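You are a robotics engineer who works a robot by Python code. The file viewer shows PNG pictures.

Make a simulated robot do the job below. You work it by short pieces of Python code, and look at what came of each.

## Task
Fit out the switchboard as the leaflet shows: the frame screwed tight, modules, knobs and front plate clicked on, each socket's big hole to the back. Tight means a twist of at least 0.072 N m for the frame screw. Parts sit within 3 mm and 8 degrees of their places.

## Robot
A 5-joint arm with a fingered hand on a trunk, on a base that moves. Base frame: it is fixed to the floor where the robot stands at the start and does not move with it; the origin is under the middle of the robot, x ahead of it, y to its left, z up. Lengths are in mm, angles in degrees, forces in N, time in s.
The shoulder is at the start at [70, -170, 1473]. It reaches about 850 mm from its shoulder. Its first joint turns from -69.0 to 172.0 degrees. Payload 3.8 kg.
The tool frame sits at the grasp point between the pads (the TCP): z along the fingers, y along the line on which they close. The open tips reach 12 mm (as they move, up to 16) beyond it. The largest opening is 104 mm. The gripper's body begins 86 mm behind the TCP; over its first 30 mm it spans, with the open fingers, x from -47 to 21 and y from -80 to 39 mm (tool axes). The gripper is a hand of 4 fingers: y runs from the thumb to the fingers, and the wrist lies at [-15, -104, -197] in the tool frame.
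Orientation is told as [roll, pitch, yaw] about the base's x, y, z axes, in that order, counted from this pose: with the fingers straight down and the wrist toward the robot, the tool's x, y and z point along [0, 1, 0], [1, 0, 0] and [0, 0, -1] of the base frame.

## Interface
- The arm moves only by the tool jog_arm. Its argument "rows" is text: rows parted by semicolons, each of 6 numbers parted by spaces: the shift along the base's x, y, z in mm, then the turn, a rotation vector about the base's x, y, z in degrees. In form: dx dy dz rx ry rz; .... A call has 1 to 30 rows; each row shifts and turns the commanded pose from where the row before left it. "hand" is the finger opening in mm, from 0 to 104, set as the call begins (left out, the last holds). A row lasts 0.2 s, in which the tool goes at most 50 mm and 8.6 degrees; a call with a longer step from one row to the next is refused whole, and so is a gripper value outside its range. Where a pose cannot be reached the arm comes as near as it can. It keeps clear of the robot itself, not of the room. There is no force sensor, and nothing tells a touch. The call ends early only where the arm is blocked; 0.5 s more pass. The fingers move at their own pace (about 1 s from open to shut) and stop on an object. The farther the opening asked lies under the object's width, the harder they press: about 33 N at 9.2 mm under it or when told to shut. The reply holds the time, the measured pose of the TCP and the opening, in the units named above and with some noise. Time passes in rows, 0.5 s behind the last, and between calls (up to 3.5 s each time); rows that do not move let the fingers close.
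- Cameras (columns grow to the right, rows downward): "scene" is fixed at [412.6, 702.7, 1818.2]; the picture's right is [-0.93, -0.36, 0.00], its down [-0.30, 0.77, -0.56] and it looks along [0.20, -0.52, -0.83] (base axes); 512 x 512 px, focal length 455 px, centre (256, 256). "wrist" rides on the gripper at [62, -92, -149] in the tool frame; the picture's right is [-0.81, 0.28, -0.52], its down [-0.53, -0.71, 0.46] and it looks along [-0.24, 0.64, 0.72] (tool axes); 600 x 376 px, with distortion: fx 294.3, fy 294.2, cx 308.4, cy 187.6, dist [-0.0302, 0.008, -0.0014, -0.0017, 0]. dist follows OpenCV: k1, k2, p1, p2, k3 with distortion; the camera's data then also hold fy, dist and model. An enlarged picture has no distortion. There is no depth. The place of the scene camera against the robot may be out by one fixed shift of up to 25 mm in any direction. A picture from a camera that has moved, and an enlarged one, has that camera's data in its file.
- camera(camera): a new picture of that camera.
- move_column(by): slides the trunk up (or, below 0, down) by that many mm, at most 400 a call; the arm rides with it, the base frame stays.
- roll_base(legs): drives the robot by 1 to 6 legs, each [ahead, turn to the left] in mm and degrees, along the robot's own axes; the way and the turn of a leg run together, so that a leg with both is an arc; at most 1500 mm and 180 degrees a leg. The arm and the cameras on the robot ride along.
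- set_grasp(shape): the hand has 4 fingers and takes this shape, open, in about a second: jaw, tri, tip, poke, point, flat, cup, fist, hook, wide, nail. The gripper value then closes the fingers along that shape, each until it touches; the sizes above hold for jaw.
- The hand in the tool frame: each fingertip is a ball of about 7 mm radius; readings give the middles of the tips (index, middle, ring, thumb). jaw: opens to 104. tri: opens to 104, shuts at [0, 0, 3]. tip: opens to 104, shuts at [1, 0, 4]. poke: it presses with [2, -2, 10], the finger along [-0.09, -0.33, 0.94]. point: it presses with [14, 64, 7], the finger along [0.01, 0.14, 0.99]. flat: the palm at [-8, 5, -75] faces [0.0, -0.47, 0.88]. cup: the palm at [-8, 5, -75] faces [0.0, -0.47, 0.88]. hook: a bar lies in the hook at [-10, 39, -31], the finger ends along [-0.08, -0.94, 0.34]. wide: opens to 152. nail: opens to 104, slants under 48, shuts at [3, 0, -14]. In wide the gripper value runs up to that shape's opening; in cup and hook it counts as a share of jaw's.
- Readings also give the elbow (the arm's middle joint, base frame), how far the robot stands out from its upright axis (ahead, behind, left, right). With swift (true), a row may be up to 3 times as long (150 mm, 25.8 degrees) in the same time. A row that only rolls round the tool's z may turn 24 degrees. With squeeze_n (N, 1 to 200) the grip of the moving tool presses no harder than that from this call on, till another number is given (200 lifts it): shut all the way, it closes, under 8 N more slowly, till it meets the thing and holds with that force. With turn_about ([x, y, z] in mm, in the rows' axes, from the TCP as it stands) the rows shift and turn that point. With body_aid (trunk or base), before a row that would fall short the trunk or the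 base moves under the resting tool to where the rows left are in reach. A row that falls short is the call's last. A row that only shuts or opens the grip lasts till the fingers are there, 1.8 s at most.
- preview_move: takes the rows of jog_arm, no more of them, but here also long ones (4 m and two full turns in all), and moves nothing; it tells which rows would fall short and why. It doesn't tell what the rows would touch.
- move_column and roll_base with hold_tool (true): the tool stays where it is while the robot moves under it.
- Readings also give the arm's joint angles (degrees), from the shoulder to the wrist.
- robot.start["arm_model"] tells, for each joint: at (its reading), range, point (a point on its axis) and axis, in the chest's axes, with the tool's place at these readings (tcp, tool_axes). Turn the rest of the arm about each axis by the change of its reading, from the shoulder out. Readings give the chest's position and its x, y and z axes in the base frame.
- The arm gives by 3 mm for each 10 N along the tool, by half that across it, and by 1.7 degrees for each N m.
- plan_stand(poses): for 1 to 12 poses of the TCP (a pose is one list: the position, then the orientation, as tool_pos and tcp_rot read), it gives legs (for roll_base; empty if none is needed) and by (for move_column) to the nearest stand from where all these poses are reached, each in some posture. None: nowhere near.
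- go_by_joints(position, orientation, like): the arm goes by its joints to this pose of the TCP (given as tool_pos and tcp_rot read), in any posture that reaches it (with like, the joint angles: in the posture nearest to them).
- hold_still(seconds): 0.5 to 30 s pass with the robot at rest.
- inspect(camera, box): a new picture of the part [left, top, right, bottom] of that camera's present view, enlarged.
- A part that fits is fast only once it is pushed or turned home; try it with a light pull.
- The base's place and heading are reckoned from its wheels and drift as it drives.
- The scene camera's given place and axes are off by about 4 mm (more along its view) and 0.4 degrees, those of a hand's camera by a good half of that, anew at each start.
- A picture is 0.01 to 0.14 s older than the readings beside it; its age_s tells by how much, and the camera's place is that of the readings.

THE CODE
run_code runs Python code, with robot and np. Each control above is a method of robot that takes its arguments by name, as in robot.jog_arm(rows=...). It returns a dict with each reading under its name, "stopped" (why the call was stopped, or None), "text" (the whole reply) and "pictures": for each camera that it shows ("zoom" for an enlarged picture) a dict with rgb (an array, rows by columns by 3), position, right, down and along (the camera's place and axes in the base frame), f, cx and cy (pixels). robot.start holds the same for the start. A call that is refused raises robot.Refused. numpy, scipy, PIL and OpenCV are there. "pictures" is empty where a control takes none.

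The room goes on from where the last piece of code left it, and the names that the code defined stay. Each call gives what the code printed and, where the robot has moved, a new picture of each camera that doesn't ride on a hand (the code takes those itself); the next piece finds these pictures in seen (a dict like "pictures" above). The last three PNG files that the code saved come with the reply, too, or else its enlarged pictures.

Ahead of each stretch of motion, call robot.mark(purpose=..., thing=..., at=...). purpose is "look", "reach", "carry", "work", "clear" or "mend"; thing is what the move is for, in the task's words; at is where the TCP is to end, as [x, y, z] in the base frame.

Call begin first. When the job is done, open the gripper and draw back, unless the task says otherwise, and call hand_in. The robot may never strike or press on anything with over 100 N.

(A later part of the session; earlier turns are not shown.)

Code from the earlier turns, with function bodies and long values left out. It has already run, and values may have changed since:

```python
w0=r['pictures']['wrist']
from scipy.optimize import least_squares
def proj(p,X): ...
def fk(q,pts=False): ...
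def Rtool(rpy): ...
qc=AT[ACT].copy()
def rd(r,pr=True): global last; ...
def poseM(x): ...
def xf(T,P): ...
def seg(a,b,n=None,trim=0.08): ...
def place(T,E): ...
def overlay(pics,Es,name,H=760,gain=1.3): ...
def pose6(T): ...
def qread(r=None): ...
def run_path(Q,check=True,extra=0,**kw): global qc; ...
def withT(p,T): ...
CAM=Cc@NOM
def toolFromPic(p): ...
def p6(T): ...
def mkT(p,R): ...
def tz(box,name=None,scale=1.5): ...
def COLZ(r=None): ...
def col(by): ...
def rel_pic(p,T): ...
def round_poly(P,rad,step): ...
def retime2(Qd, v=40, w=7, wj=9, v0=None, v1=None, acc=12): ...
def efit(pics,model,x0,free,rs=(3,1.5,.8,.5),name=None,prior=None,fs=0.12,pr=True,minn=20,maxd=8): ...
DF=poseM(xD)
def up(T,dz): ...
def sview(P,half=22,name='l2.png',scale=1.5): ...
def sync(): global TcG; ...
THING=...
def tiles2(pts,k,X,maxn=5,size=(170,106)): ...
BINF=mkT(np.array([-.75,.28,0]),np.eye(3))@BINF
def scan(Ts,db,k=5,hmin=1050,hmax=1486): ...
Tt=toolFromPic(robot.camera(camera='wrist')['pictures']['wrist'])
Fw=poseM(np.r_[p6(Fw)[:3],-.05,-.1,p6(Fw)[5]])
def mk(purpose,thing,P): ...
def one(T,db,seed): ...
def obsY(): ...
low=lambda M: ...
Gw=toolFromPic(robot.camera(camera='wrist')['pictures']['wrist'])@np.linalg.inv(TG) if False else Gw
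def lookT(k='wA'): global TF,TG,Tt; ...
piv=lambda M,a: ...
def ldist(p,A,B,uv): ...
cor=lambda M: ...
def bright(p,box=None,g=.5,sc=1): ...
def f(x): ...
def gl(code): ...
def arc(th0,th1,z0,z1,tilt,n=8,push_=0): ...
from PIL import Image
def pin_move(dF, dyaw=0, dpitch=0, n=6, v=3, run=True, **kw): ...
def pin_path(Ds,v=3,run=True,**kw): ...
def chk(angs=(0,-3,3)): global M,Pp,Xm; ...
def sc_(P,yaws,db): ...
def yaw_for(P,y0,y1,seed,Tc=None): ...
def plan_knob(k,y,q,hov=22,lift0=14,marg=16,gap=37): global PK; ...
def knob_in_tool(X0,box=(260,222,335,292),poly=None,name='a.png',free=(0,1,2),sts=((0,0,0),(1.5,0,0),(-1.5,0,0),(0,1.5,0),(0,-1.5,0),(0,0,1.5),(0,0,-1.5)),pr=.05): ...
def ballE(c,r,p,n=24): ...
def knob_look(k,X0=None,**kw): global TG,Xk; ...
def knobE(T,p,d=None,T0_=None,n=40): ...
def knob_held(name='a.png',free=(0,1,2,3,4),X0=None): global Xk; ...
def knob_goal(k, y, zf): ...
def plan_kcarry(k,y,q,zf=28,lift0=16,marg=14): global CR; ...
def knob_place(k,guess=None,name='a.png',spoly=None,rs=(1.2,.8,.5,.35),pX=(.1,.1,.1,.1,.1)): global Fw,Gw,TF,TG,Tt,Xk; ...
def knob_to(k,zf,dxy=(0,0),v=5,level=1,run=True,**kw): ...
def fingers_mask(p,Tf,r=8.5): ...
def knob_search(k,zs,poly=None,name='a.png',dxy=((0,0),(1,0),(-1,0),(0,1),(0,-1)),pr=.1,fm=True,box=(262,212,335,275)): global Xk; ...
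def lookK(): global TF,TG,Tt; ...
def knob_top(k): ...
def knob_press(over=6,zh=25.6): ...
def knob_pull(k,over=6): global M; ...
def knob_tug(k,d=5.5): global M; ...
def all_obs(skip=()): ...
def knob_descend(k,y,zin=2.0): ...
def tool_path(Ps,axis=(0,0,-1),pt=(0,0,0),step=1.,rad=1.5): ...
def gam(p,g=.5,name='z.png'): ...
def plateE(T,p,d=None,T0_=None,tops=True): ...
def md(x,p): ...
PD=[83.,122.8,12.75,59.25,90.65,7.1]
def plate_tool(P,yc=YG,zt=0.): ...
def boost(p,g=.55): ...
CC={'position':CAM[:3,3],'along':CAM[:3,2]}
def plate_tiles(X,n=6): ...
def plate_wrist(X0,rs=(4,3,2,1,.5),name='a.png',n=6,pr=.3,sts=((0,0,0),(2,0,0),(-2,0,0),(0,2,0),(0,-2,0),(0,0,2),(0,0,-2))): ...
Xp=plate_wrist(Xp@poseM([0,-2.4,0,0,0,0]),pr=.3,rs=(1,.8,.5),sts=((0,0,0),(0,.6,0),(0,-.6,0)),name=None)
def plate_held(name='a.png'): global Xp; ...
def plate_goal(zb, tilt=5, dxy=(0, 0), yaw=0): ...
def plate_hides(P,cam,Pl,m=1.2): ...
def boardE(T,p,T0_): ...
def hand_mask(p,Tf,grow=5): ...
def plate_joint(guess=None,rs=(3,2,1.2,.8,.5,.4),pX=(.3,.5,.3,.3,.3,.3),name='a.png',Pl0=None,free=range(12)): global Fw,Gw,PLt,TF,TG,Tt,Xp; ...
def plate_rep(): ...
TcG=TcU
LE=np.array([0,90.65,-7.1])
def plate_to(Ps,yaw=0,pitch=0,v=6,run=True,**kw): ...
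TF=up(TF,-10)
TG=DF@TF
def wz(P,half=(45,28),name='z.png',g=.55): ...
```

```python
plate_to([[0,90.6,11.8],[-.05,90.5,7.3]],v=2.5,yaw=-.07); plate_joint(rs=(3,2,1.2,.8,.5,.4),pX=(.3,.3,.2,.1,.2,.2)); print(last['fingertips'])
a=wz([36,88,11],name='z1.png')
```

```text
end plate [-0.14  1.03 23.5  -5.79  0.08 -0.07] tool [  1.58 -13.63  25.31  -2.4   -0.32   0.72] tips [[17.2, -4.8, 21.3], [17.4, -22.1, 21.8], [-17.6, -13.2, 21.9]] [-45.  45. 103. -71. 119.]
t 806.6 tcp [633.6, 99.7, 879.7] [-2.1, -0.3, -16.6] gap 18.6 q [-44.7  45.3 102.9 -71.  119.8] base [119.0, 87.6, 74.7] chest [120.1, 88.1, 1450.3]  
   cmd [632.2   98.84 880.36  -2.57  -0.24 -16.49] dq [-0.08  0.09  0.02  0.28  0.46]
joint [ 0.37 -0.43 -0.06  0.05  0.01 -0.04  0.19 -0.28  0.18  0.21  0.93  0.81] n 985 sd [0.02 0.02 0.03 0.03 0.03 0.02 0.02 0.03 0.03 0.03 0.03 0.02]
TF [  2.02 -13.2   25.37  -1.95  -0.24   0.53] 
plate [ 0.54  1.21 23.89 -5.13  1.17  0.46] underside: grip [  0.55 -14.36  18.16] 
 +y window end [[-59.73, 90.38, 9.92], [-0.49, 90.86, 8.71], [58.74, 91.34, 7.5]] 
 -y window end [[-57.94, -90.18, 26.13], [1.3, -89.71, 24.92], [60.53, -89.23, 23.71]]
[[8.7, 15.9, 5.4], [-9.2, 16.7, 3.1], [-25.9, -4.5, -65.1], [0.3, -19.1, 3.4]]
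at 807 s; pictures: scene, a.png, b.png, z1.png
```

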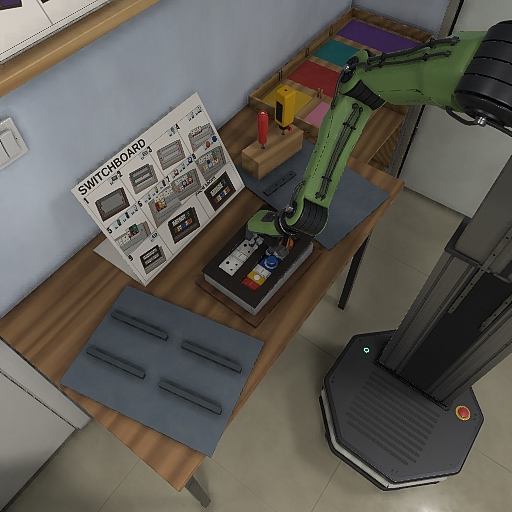

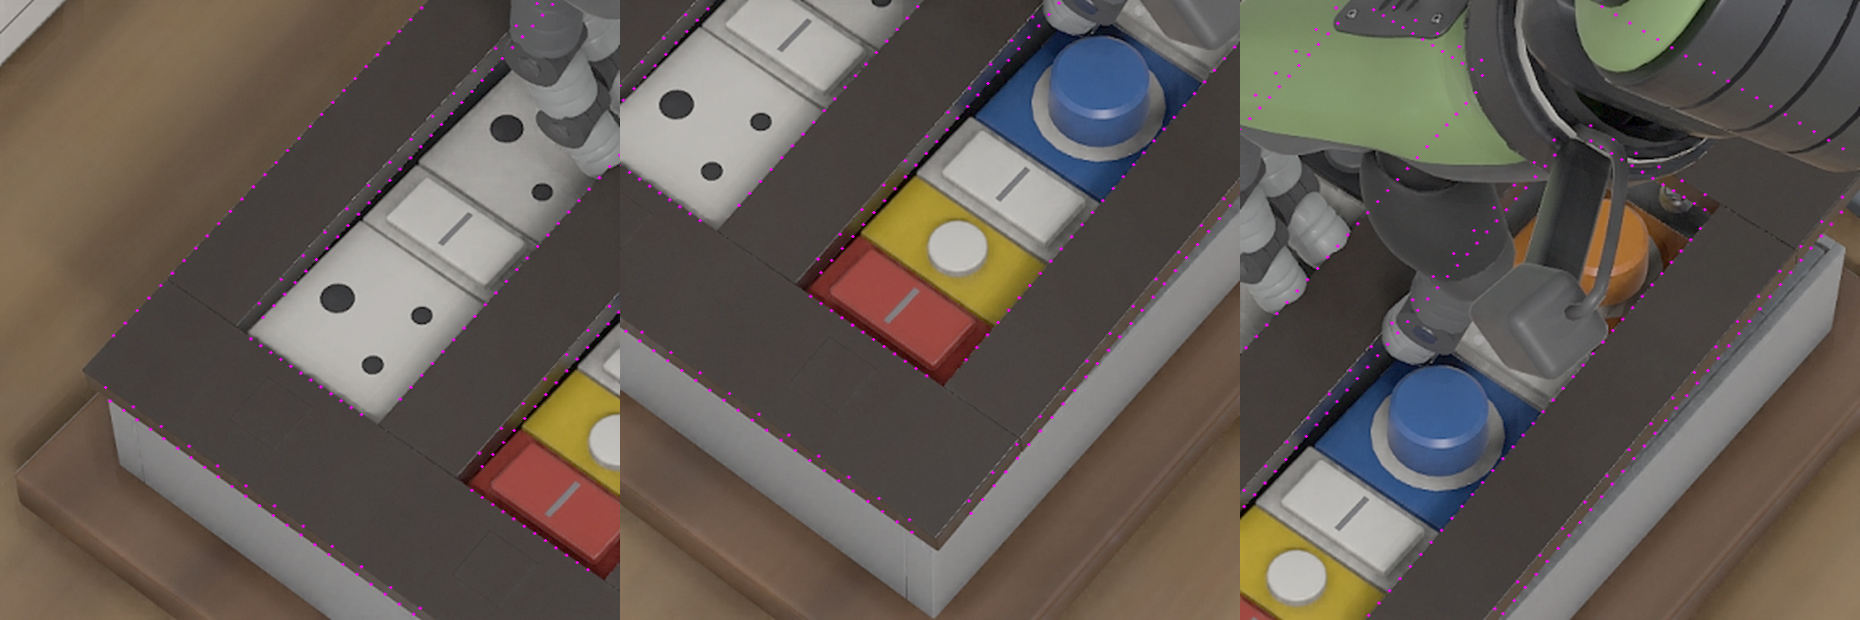

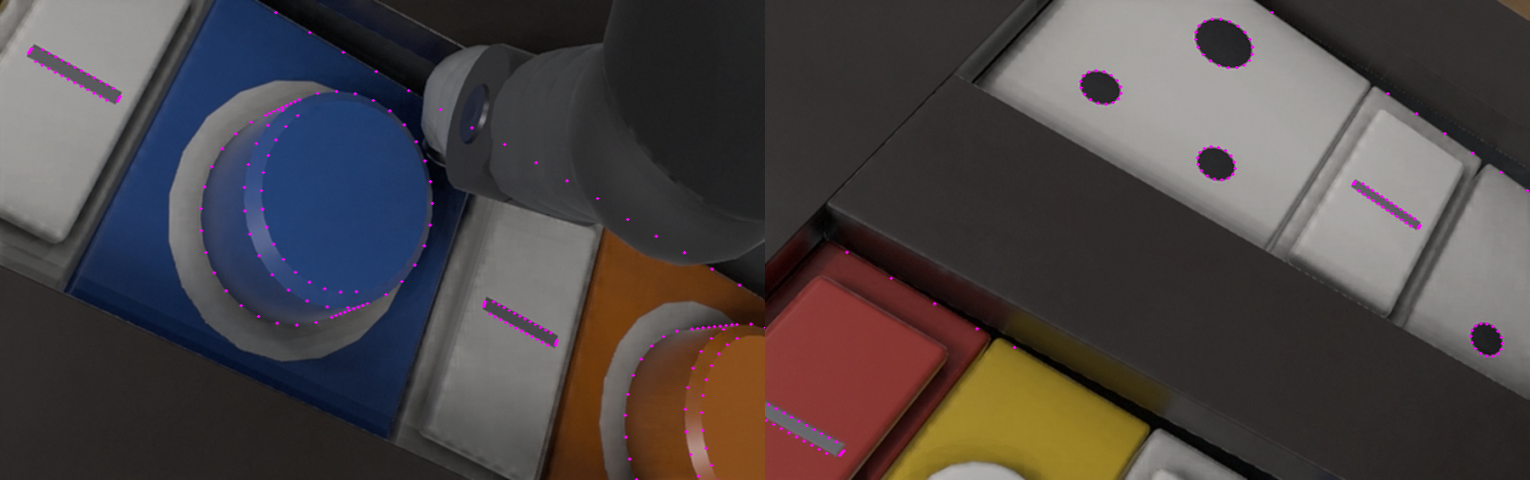

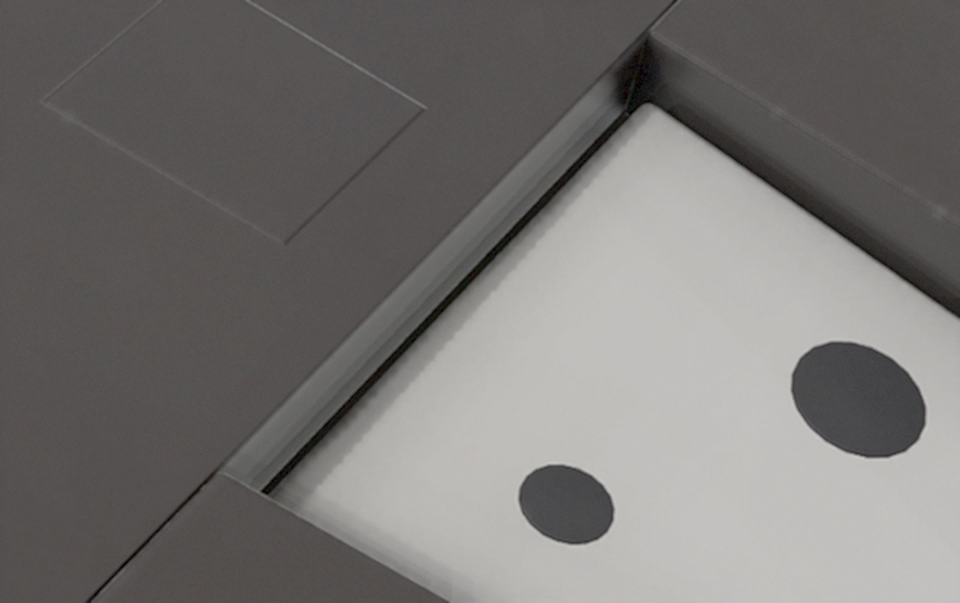

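```python
plate_to([[-.35,90.2,7.3]],v=2.5,yaw=-.08,pitch=1.0); plate_joint(rs=(3,2,1.2,.8,.5,.4),pX=(.3,.3,.2,.1,.2,.2)); print(last['fingertips'])
```

```text
end plate [-0.19  0.64 22.99 -5.46  1.06 -0.08] tool [  1.16 -13.78  24.56  -2.29  -0.35  -0.01] tips [[17.1, -5.3, 18.9], [17.9, -23.1, 21.9], [-17.9, -13.6, 21.0]] [-44.  45. 103. -72. 120.]
t 806.9 tcp [633.2, 99.2, 879.3] [-2.7, -0.3, -16.6] gap 18.6 q [-44.4  45.1 102.8 -71.5 119.2] base [119.0, 87.6, 74.7] chest [120.1, 88.2, 1450.3]  
   cmd [631.53  99.44 879.67  -2.5   -0.28 -17.17] dq [-0.16  0.25  0.02  0.27 -0.32]
joint [-0.33 -0.06 -0.05 -0.01 -0.02 -0.04  0.06 -0.13 -0.08  0.23  0.14 -0.  ] n 917 sd [0.02 0.02 0.04 0.03 0.03 0.01 0.02 0.03 0.04 0.04 0.03 0.02]
TF [  1.75 -13.65  25.06  -2.44  -0.39   0.53] 
plate [ 0.33  0.61 23.38 -5.39  1.15  0.43] underside: grip [  0.33 -14.99  17.72] 
 +y window end [[-59.9, 89.74, 8.99], [-0.66, 90.19, 7.8], [58.57, 90.64, 6.61]] 
 -y window end [[-58.19, -90.75, 26.02], [1.04, -90.3, 24.83], [60.28, -89.85, 23.63]]
[[8.7, 15.9, 5.4], [-9.2, 16.7, 3.1], [-25.9, -4.5, -65.1], [0.1, -19.2, 1.8]]
at 807 s; pictures: scene, a.png, b.png
```

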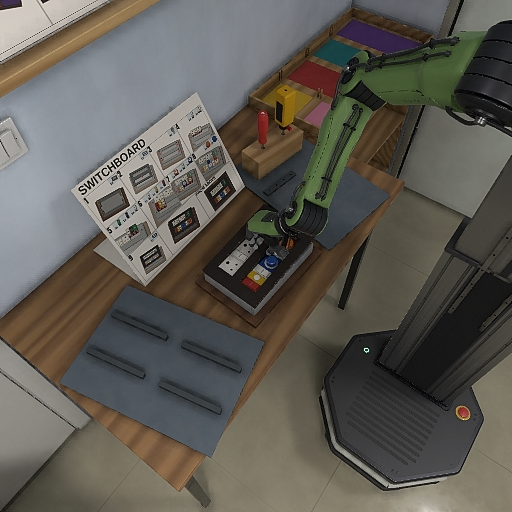

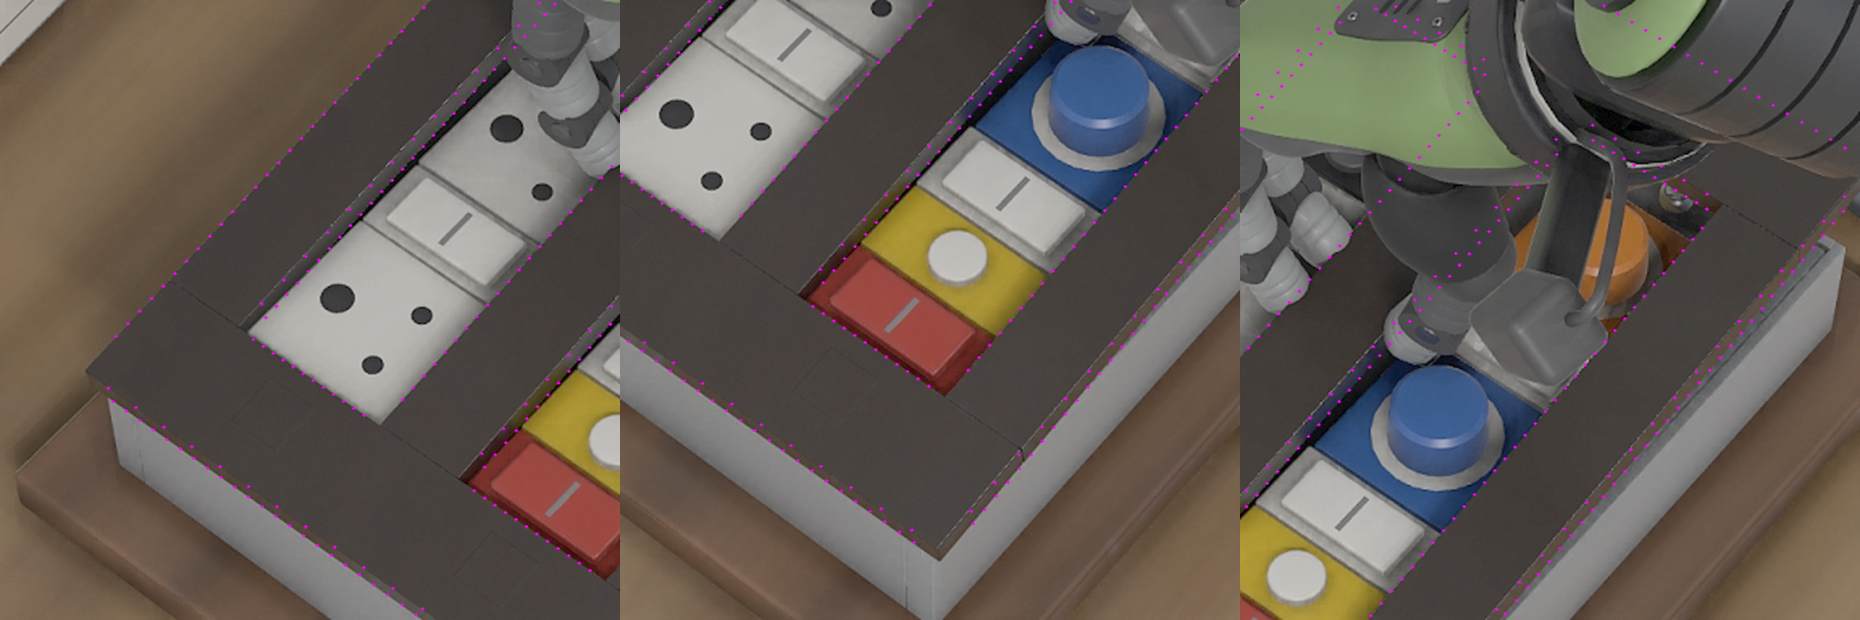

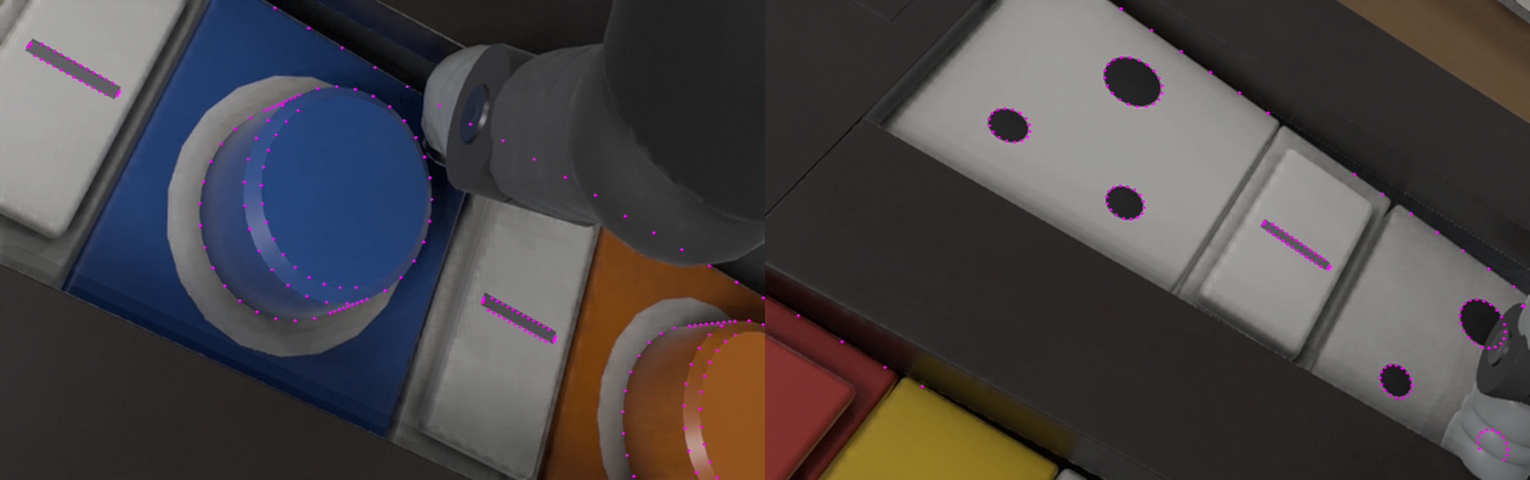

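```python
plate_to([[-.45,90.2,7.4]],v=2.5,yaw=.18,pitch=1.15); plate_joint(rs=(3,2,1.2,.8,.5,.4),pX=(.3,.3,.2,.1,.2,.2),name=None); print(last['fingertips'])
p=sview([-5,0,20],half=60,name=None,scale=2.2); gam(p,.7,'z1.png')
```

```text
end plate [ 0.14  0.61 22.96 -5.37  1.15  0.18] tool [  1.5  -13.65  24.63  -2.43  -0.4    0.27] tips [[17.4, -5.1, 19.0], [18.3, -22.9, 22.0], [-17.7, -13.7, 22.7]] [-44.  45. 103. -72. 119.]
t 807.6 tcp [633.1, 101.6, 879.0] [-2.6, -0.2, -17.1] gap 17.8 q [-44.1  44.8 102.6 -71.9 119.3] base [119.0, 87.6, 74.7] chest [120.0, 88.2, 1450.3]  
   cmd [632.18  99.39 879.84  -2.64  -0.32 -16.86] dq [ 0.15 -0.15 -0.12 -0.25  0.05]
joint [-0.43  0.49  0.1   0.14  0.22  0.07  0.05  0.5  -0.02 -0.33  0.98  0.72] n 880 sd [0.02 0.02 0.04 0.04 0.04 0.02 0.02 0.02 0.03 0.02 0.04 0.02]
TF [  1.22 -13.71  24.3   -2.36  -0.26  -0.  ] 
plate [-0.02  1.06 22.58 -5.63  2.33  0.53] underside: grip [ -0.11 -14.57  16.99] 
 +y window end [[-60.7, 90.02, 9.05], [-1.5, 90.57, 6.64], [57.7, 91.12, 4.23]] 
 -y window end [[-58.31, -90.39, 26.82], [0.89, -89.84, 24.41], [60.09, -89.3, 22.0]]
[[10.0, 14.8, 3.5], [-9.3, 15.1, 4.8], [-25.9, -4.5, -65.1], [0.0, -17.3, 1.9]]
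at 808 s; pictures: scene, z1.png
```

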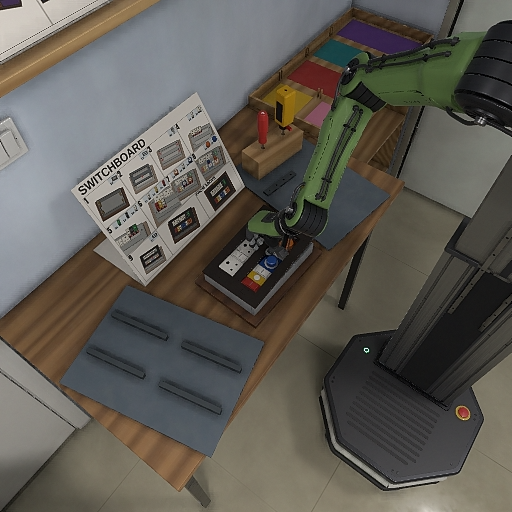

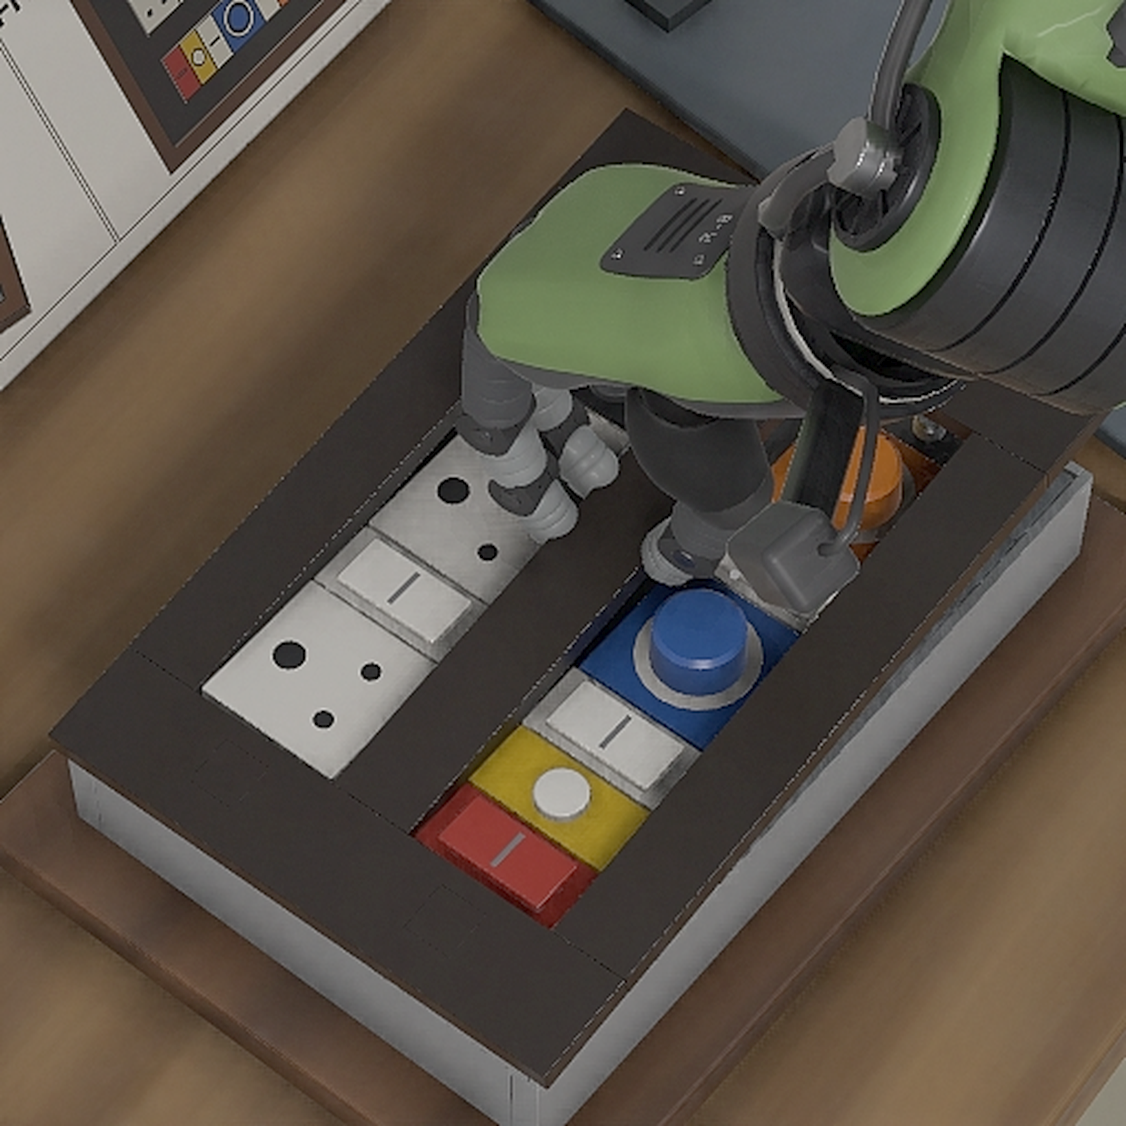

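```python
rd(robot.jog_arm(rows='0 0 0 0 0 0',hand=28)); print(last['fingertips'])
p=sview([-5,0,10],half=60,name=None,scale=2.2); gam(p,.7,'z1.png')
w=robot.camera(camera='wrist')['pictures']['wrist']; Image.fromarray((255*(w['rgb']/255.)**.7).astype(np.uint8)).resize((1200,752)).save('w.png')
```

```text
t 808.8 tcp [632.7, 101.8, 879.4] [-2.6, -0.2, -17.1] gap 27.8 q [-44.1  44.8 102.7 -71.9 119.3] base [119.0, 87.6, 74.7] chest [119.8, 88.1, 1450.3]  
[[10.0, 21.9, 4.2], [-8.8, 21.9, 3.9], [-26.0, -5.2, -63.5], [0.0, -21.1, 1.7]]
at 809 s; pictures: scene, z1.png, w.png
```

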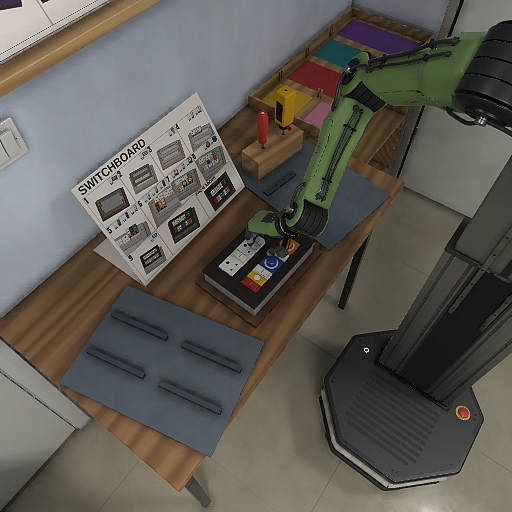

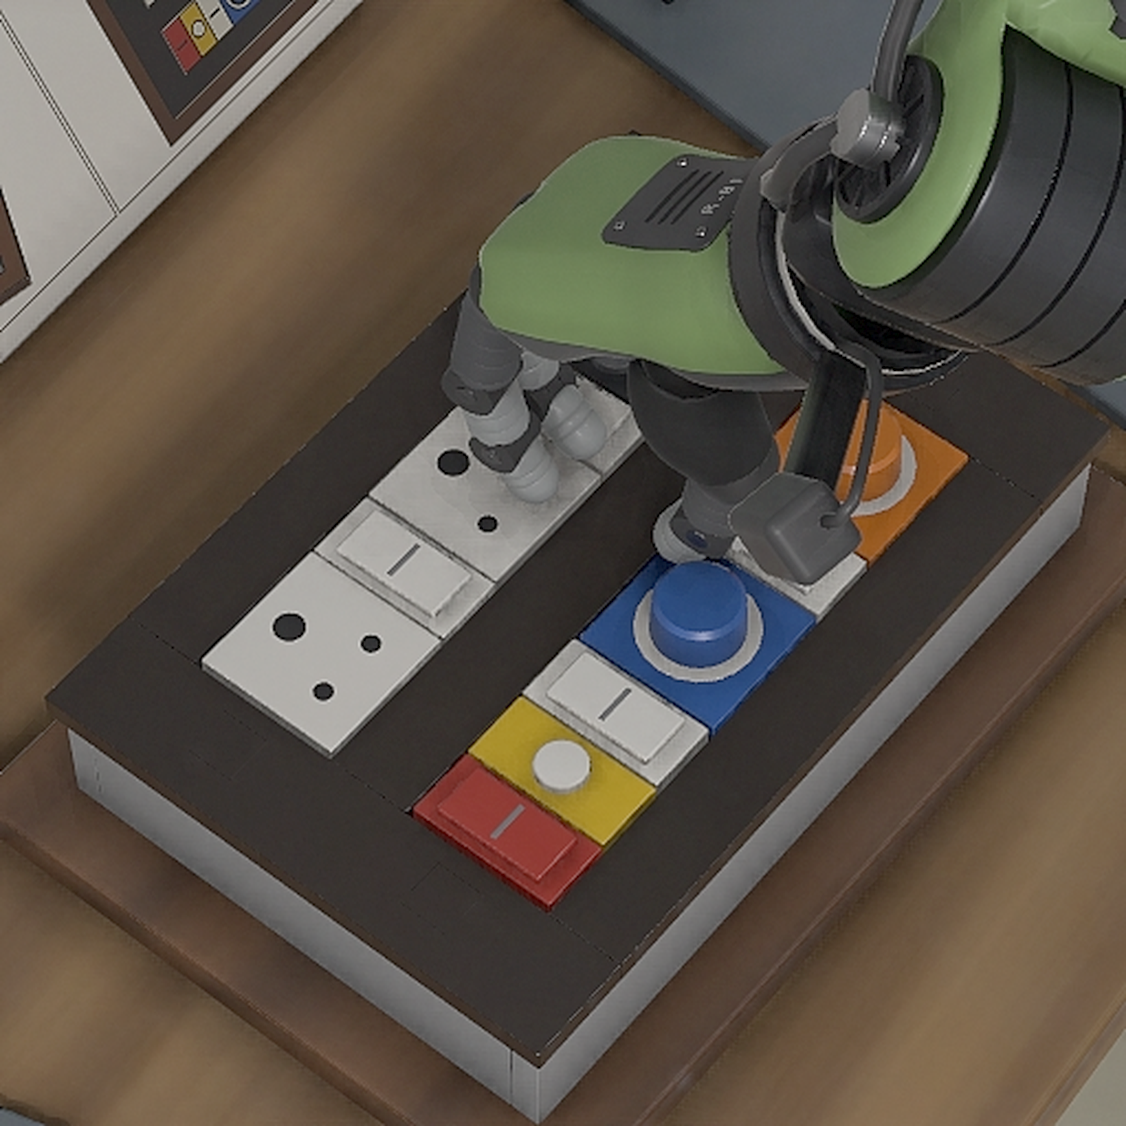

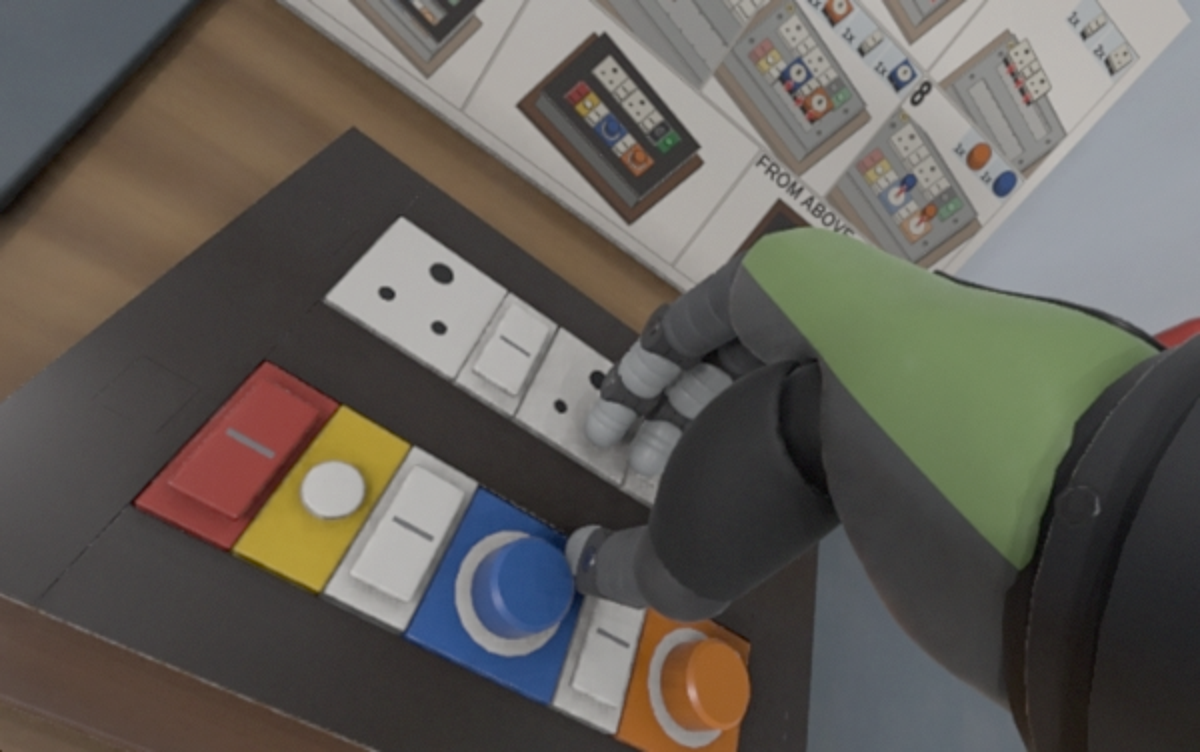

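```python
def outerE(T,p,T0_):
    W,L,a,b,l,th=PD; cam=xf(np.linalg.inv(T0_),np.array(p['position'],float)); E=[]
    def side(P,Q,nrm,n,fixed):
        vis=(cam[:2]-np.array(fixed))@np.array(nrm)>0
        E.append(seg((*P,-th if vis else 0),(*Q,-th if vis else 0),n,.05))
        if vis: E.append(seg((*P,0),(*Q,0),n//2,.05))
    for s in(1,-1): side((s*W,-L),(s*W,L),(s,0),70,(s*82,0)); side((-W,s*L),(W,s*L),(0,s),50,(0,s*122))
    return place(T,np.vstack(E))
def plate_low(zs=(7.1,8.5,10),name='a.png',guess=None):
    global TF,TG,Tt,Fw,Gw,PLt
    TF0=np.linalg.inv(DF)@TcG@fk(qread()) if guess is None else guess; Tt=toolFromPic(robot.camera(camera='wrist')['pictures']['wrist']); Y0=np.linalg.inv(TF0)
    pb=[boost(t,.8) for t in tiles2(boardE(Y0,CC,Y0)[:,:3],None,None,4)]; TFx=lambda x:mkT(TF0[:3,3]+x[:3],poseM(np.r_[0,0,0,x[3:6]])[:3,:3]@TF0[:3,:3]); mb=lambda x,p:boardE(np.linalg.inv(TFx(x)),p,Y0); res=[]
    for d in((0,0,0),(0,0,2),(0,0,-2),(2,0,0),(-2,0,0),(0,2,0),(0,-2,0)):
        try: x=efit(pb,mb,np.r_[d,0,0,0.],(0,1,2,5),rs=(3,2,1,.6),pr=False,maxd=10); x=efit(pb,mb,x,range(6),rs=(.6,.4),prior=lambda y:y[3:5]*.5,pr=False); res.append((efit.n,x))
        except RuntimeError: pass
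        if len(res)==3 and np.ptp([r[1][:3] for r in res],axis=0).max()<.15: break
    res.sort(key=lambda r:-r[0]); TF=TFx(res[0][1]); TG=DF@TF; Fw=Tt@np.linalg.inv(TF); Gw=Fw@np.linalg.inv(DF); print('TF',pose6(TF),[r[0] for r in res],last['fingertips'])
    P0_=mkT(np.array([0,0,8.]),np.eye(3)); Y=np.linalg.inv(TF); pw=[withT(boost(t),TF@CAM) for t in tiles2(outerE(Y@P0_,CC,Y@P0_)[:,:3],None,None,5)]
    pS=[hand_mask(boost(rel_pic(sview(xf(DF,[a,b,5]),half=32,name=None,scale=1.4),DF),.6),TF) for a,b in((55,85),(-55,85),(-60,-60),(60,-30))]; res=[]
    for z in zs:
        Pz=mkT(np.array([0,0,z]),np.eye(3)); m_=lambda x,p:outerE(Pz@poseM(x),p,Pz)
        try: x=efit(pS+pw,m_,np.zeros(6),(0,1,2,5),rs=(1.5,1),pr=False); x=efit(pS+pw,m_,x,range(6),rs=(.8,.5,.4),pr=False); res.append((efit.n,Pz@poseM(x),[m_(x,p) for p in pS[:3]]))
        except RuntimeError: pass
    res.sort(key=lambda r:-r[0]); PLt=res[0][1]
    for r in res: print(r[0],p6(r[1]),'underside corners',xf(r[1],np.array([[a,b,-7.1] for a,b in((83,123),(-83,123),(-83,-123),(83,-123))]))[:,2].round(2))
    if name: overlay(pS[:3],res[0][2],name,H=620,gain=1)
plate_low(guess=TF)
```

```text
TF [  0.71 -13.77  24.75  -2.42  -0.44   0.  ] [450, 447, 445] [[10.0, 21.9, 4.2], [-8.8, 21.9, 3.9], [-26.0, -5.2, -63.5], [0.0, -21.1, 1.7]]
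372 [ 0.12  0.37  9.25  0.07 -0.01  0.13] underside corners [2.32 2.3  1.98 2.  ]
368 [ 0.13  0.37  9.24  0.07 -0.01  0.13] underside corners [2.32 2.28 1.96 2.  ]
363 [ 0.13  0.37  9.24  0.07 -0.01  0.13] underside corners [2.31 2.28 1.96 2.  ]
at 809 s; pictures: a.png
```

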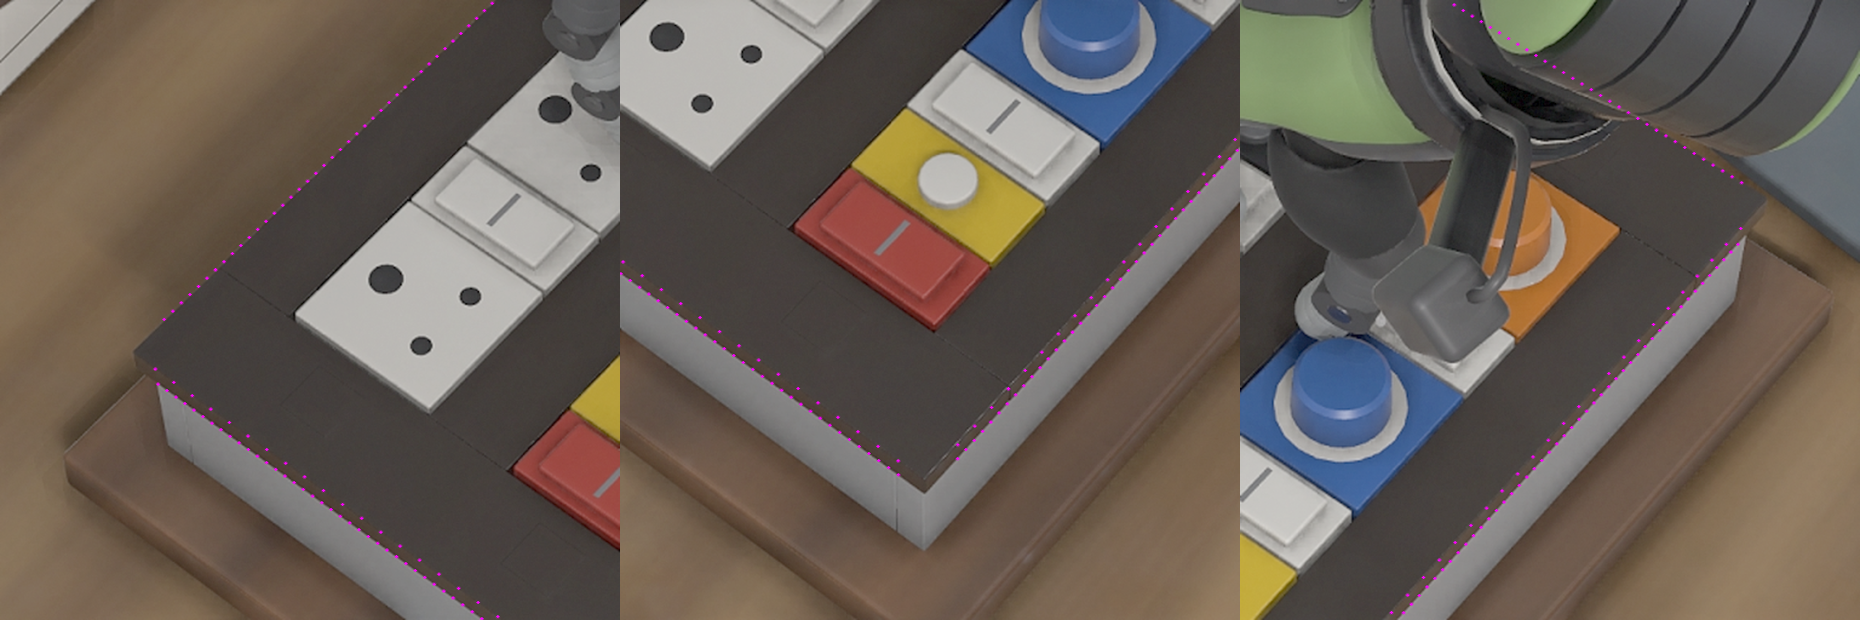

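```python
mk('work',THING['plate'],xf(DF,[1,-14,11]))
rd(robot.jog_arm(rows='0 0 0 0 0 0',hand=0,squeeze_n=10)); print(last['fingertips'])
Qd=tool_path([[.7,-13,21],[1.5,-15,10.8]],axis=(0,0,-1)); run_path(retime2(Qd,v=3.5,w=3,v0=3,v1=2.5)); plate_low(zs=(7.1,8,9.2))
```

```text
t 810.3 tcp [632.9, 101.7, 879.1] [-2.6, -0.2, -17.1] gap 0.2 q [-44.1  44.8 102.7 -71.8 119.3] base [119.0, 87.6, 74.7] chest [119.9, 88.1, 1450.3]  
[[8.9, 3.3, 3.6], [-9.0, 5.3, 3.4], [-25.8, -7.0, -56.9], [0.3, -4.1, 2.2]]
end tool [  1.5  -15.    10.8   -0.5    1.26  -0.3 ] [-44.  44. 100. -67. 120.]
t 811.7 tcp [632.5, 100.7, 873.4] [-0.3, 0.7, -17.6] gap 0.2 q [-44.5  44.7 101.2 -68.2 121.2] base [119.0, 87.6, 74.7] chest [118.5, 89.3, 1450.7]  
   cmd [631.82  99.62 867.07  -0.6    1.28 -17.41] dq [-0.65  0.95  1.52 -1.28  1.24]
TF [  1.03 -13.36  18.94  -0.21   0.51  -0.5 ] [313, 309, 288] [[8.5, 2.3, 4.4], [-8.5, 3.8, 2.6], [-26.0, -3.5, -65.8], [0.1, -3.1, 1.7]]
365 [-0.03  0.19  8.08  0.05  0.03  0.14] underside corners [1.04 1.12 0.92 0.84]
361 [-0.03  0.2   8.08  0.05  0.04  0.14] underside corners [1.02 1.13 0.93 0.82]
336 [-0.01  0.19  8.08  0.04  0.01  0.14] underside corners [1.06 1.08 0.89 0.87]
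at 812 s; pictures: scene, a.png
```

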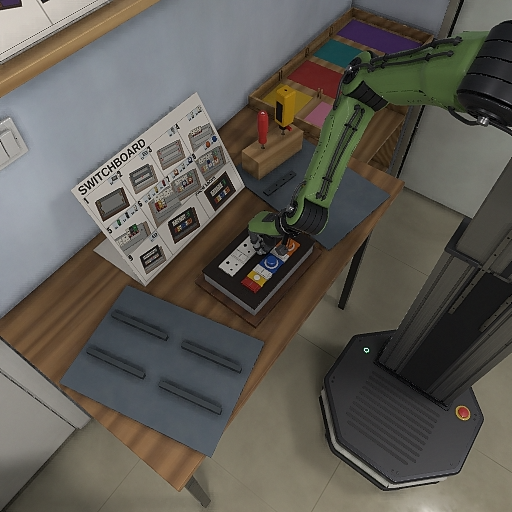

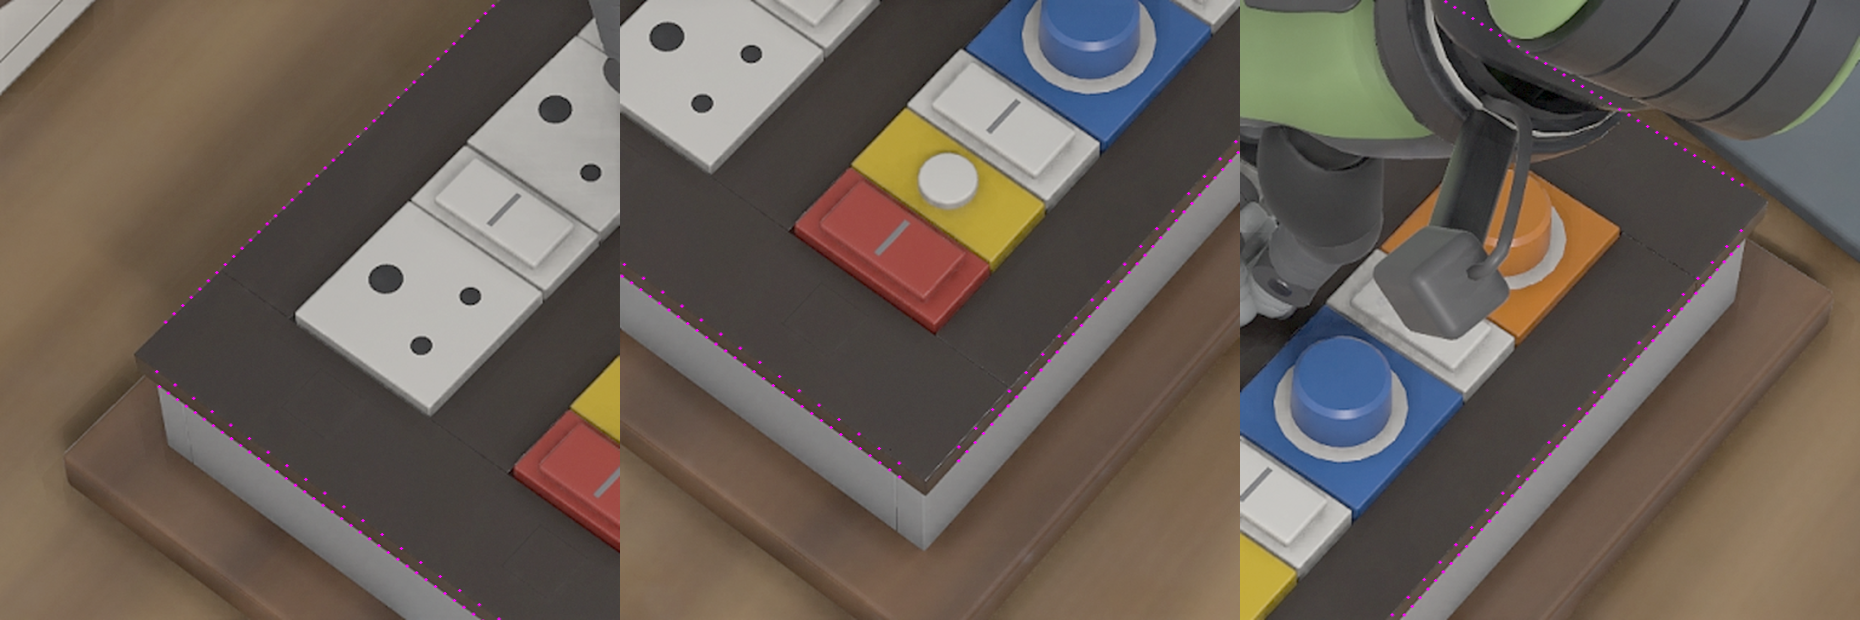

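```python
print(BINF.round(2), p6(DF))
p=sview(xf(DF,[-80,120,0]),half=8,name=None,scale=1.6); gam(p,.6,'z1.png')
p=sview(xf(DF,[80,120,0]),half=8,name=None,scale=1.6); gam(p,.6,'z2.png')
```

```text
[[ 1.   -0.    0.    0.28]
 [ 0.    1.    0.   -0.71]
 [ 0.    0.    1.   -0.85]
 [ 0.    0.    0.    1.  ]] [-6.86 -5.03  0.    0.    0.   -3.08]
at 812 s; pictures: z1.png, z2.png
```

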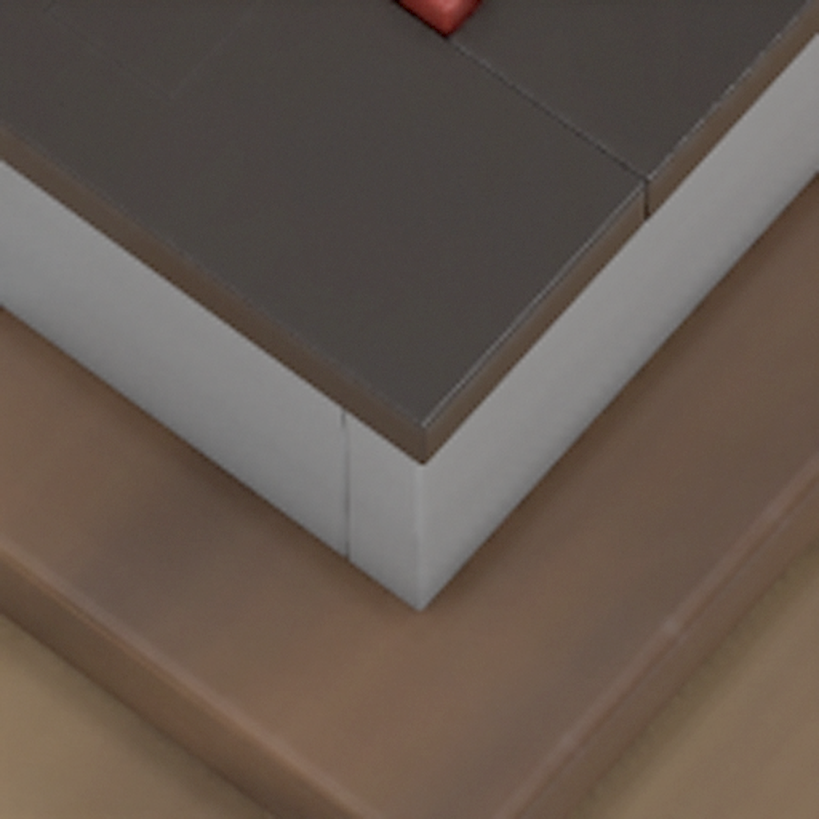

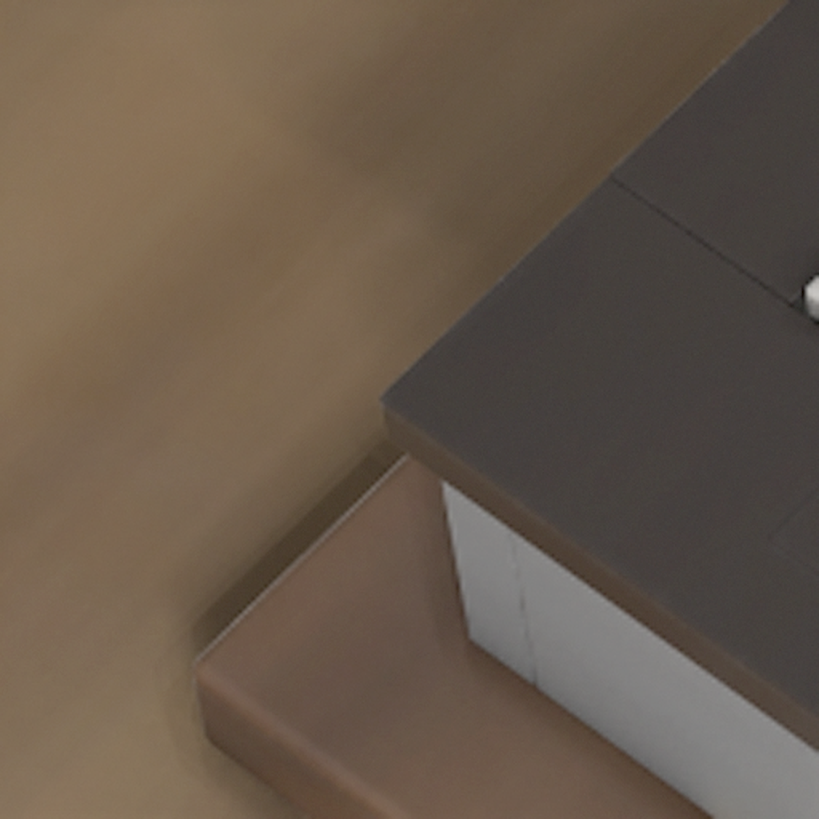

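```python
Qd=tool_path([TF[:3,3]+[-1,2,11]],axis=None); run_path(retime2(Qd,v=6,w=3,v0=4,v1=3)); plate_low(zs=(7.1,8,9.2),guess=up(TF,3))
sync(); Tc0=TcG.copy(); h0=COLZ(); print(h0)
for y in(35,45,50,56,62): print(y,one(DF@mkT(np.array([-72,113,5.5]),Rtool([0,0,y])),0,(-27,39,94,-45,69)))
```

```text
end tool [  0.03 -11.36  29.94   0.08  -0.16  -0.32] [-46.  46. 104. -70. 123.]
t 812.9 tcp [631.4, 101.8, 876.2] [-0.4, 0.8, -17.1] gap 0.2 q [-45.2  45.2 102.3 -68.6 121.5] base [119.0, 87.6, 74.7] chest [121.0, 89.9, 1450.2]  
   cmd [633.98 104.11 883.79  -0.09   0.13 -17.44] dq [ 0.6  -1.01 -1.43  1.28 -1.34]
TF [ -0.12 -13.28  21.3   -0.26   0.67  -0.01] [468, 460, 456] [[8.5, 2.3, 4.4], [-8.5, 3.8, 2.6], [-24.4, -4.7, -66.2], [0.1, -3.1, 1.7]]
349 [-0.    0.2   8.06  0.05  0.    0.14] underside corners [1.07 1.08 0.84 0.84]
347 [-0.01  0.2   8.06  0.05  0.01  0.14] underside corners [1.06 1.1  0.86 0.82]
338 [-0.    0.2   8.05  0.05 -0.    0.15] underside corners [1.07 1.07 0.84 0.84]
1448.0
35 [-39  50 119 -70  93] h1351 m24
45 [-43  56 119 -61  92] h1349 m22
50 -
56 -
62 -
at 813 s; pictures: scene, a.png
```

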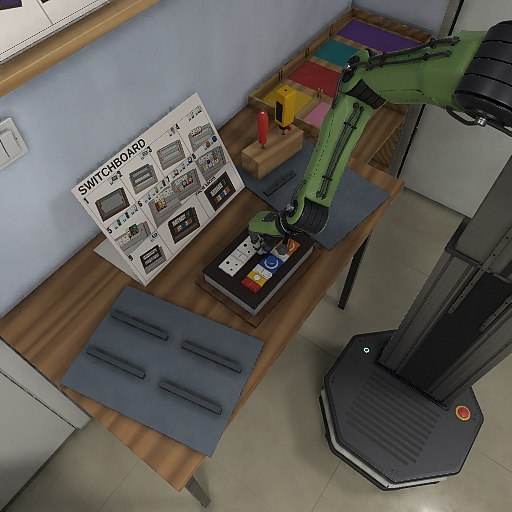

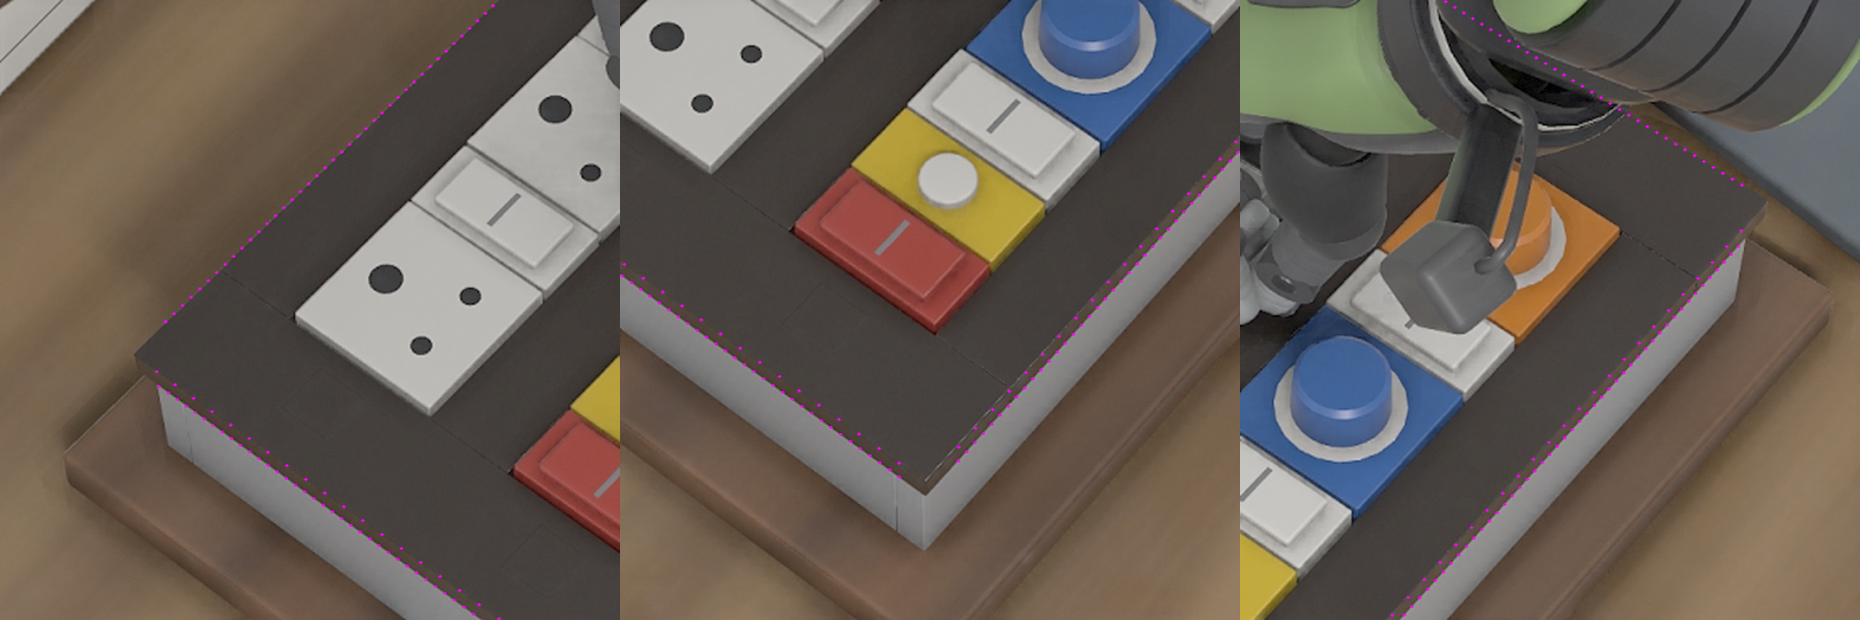

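```python
for nm,P,ys in(('FL',[-72,113],(34,45,56)),('BL',[72,113],(-56,-45,-34)),('BR',[72,-113],(34,45,56)),('FR',[-72,-113],(-56,-45,-34))):
    Ts=[DF@mkT(np.r_[P,5.5],Rtool([0,0,y])) for y in ys]; Q_,h_,m_=scan(Ts,0,k=10,hmax=1520)
    print(nm,' | '.join('%d %s h%d m%d'%(y,q.round(0).astype(int),h,m) if m>=0 else '-' for y,q,h,m in zip(ys,Q_,h_,m_)))
```

```text
FL 34 [-38  50 119 -71  93] h1351 m24 | 45 [-43  56 119 -61  92] h1349 m22 | -
BL -56 [ 25  32  14 -66 127] h1506 m11 | -45 [ 14  32  30 -69 122] h1514 m27 | -34 [  6  33  44 -69 117] h1508 m41
BR - | - | -
FR - | - | -34 [-47  31 105 -85 144] h1455 m19
at 813 s; pictures: none, as the robot has not moved
```

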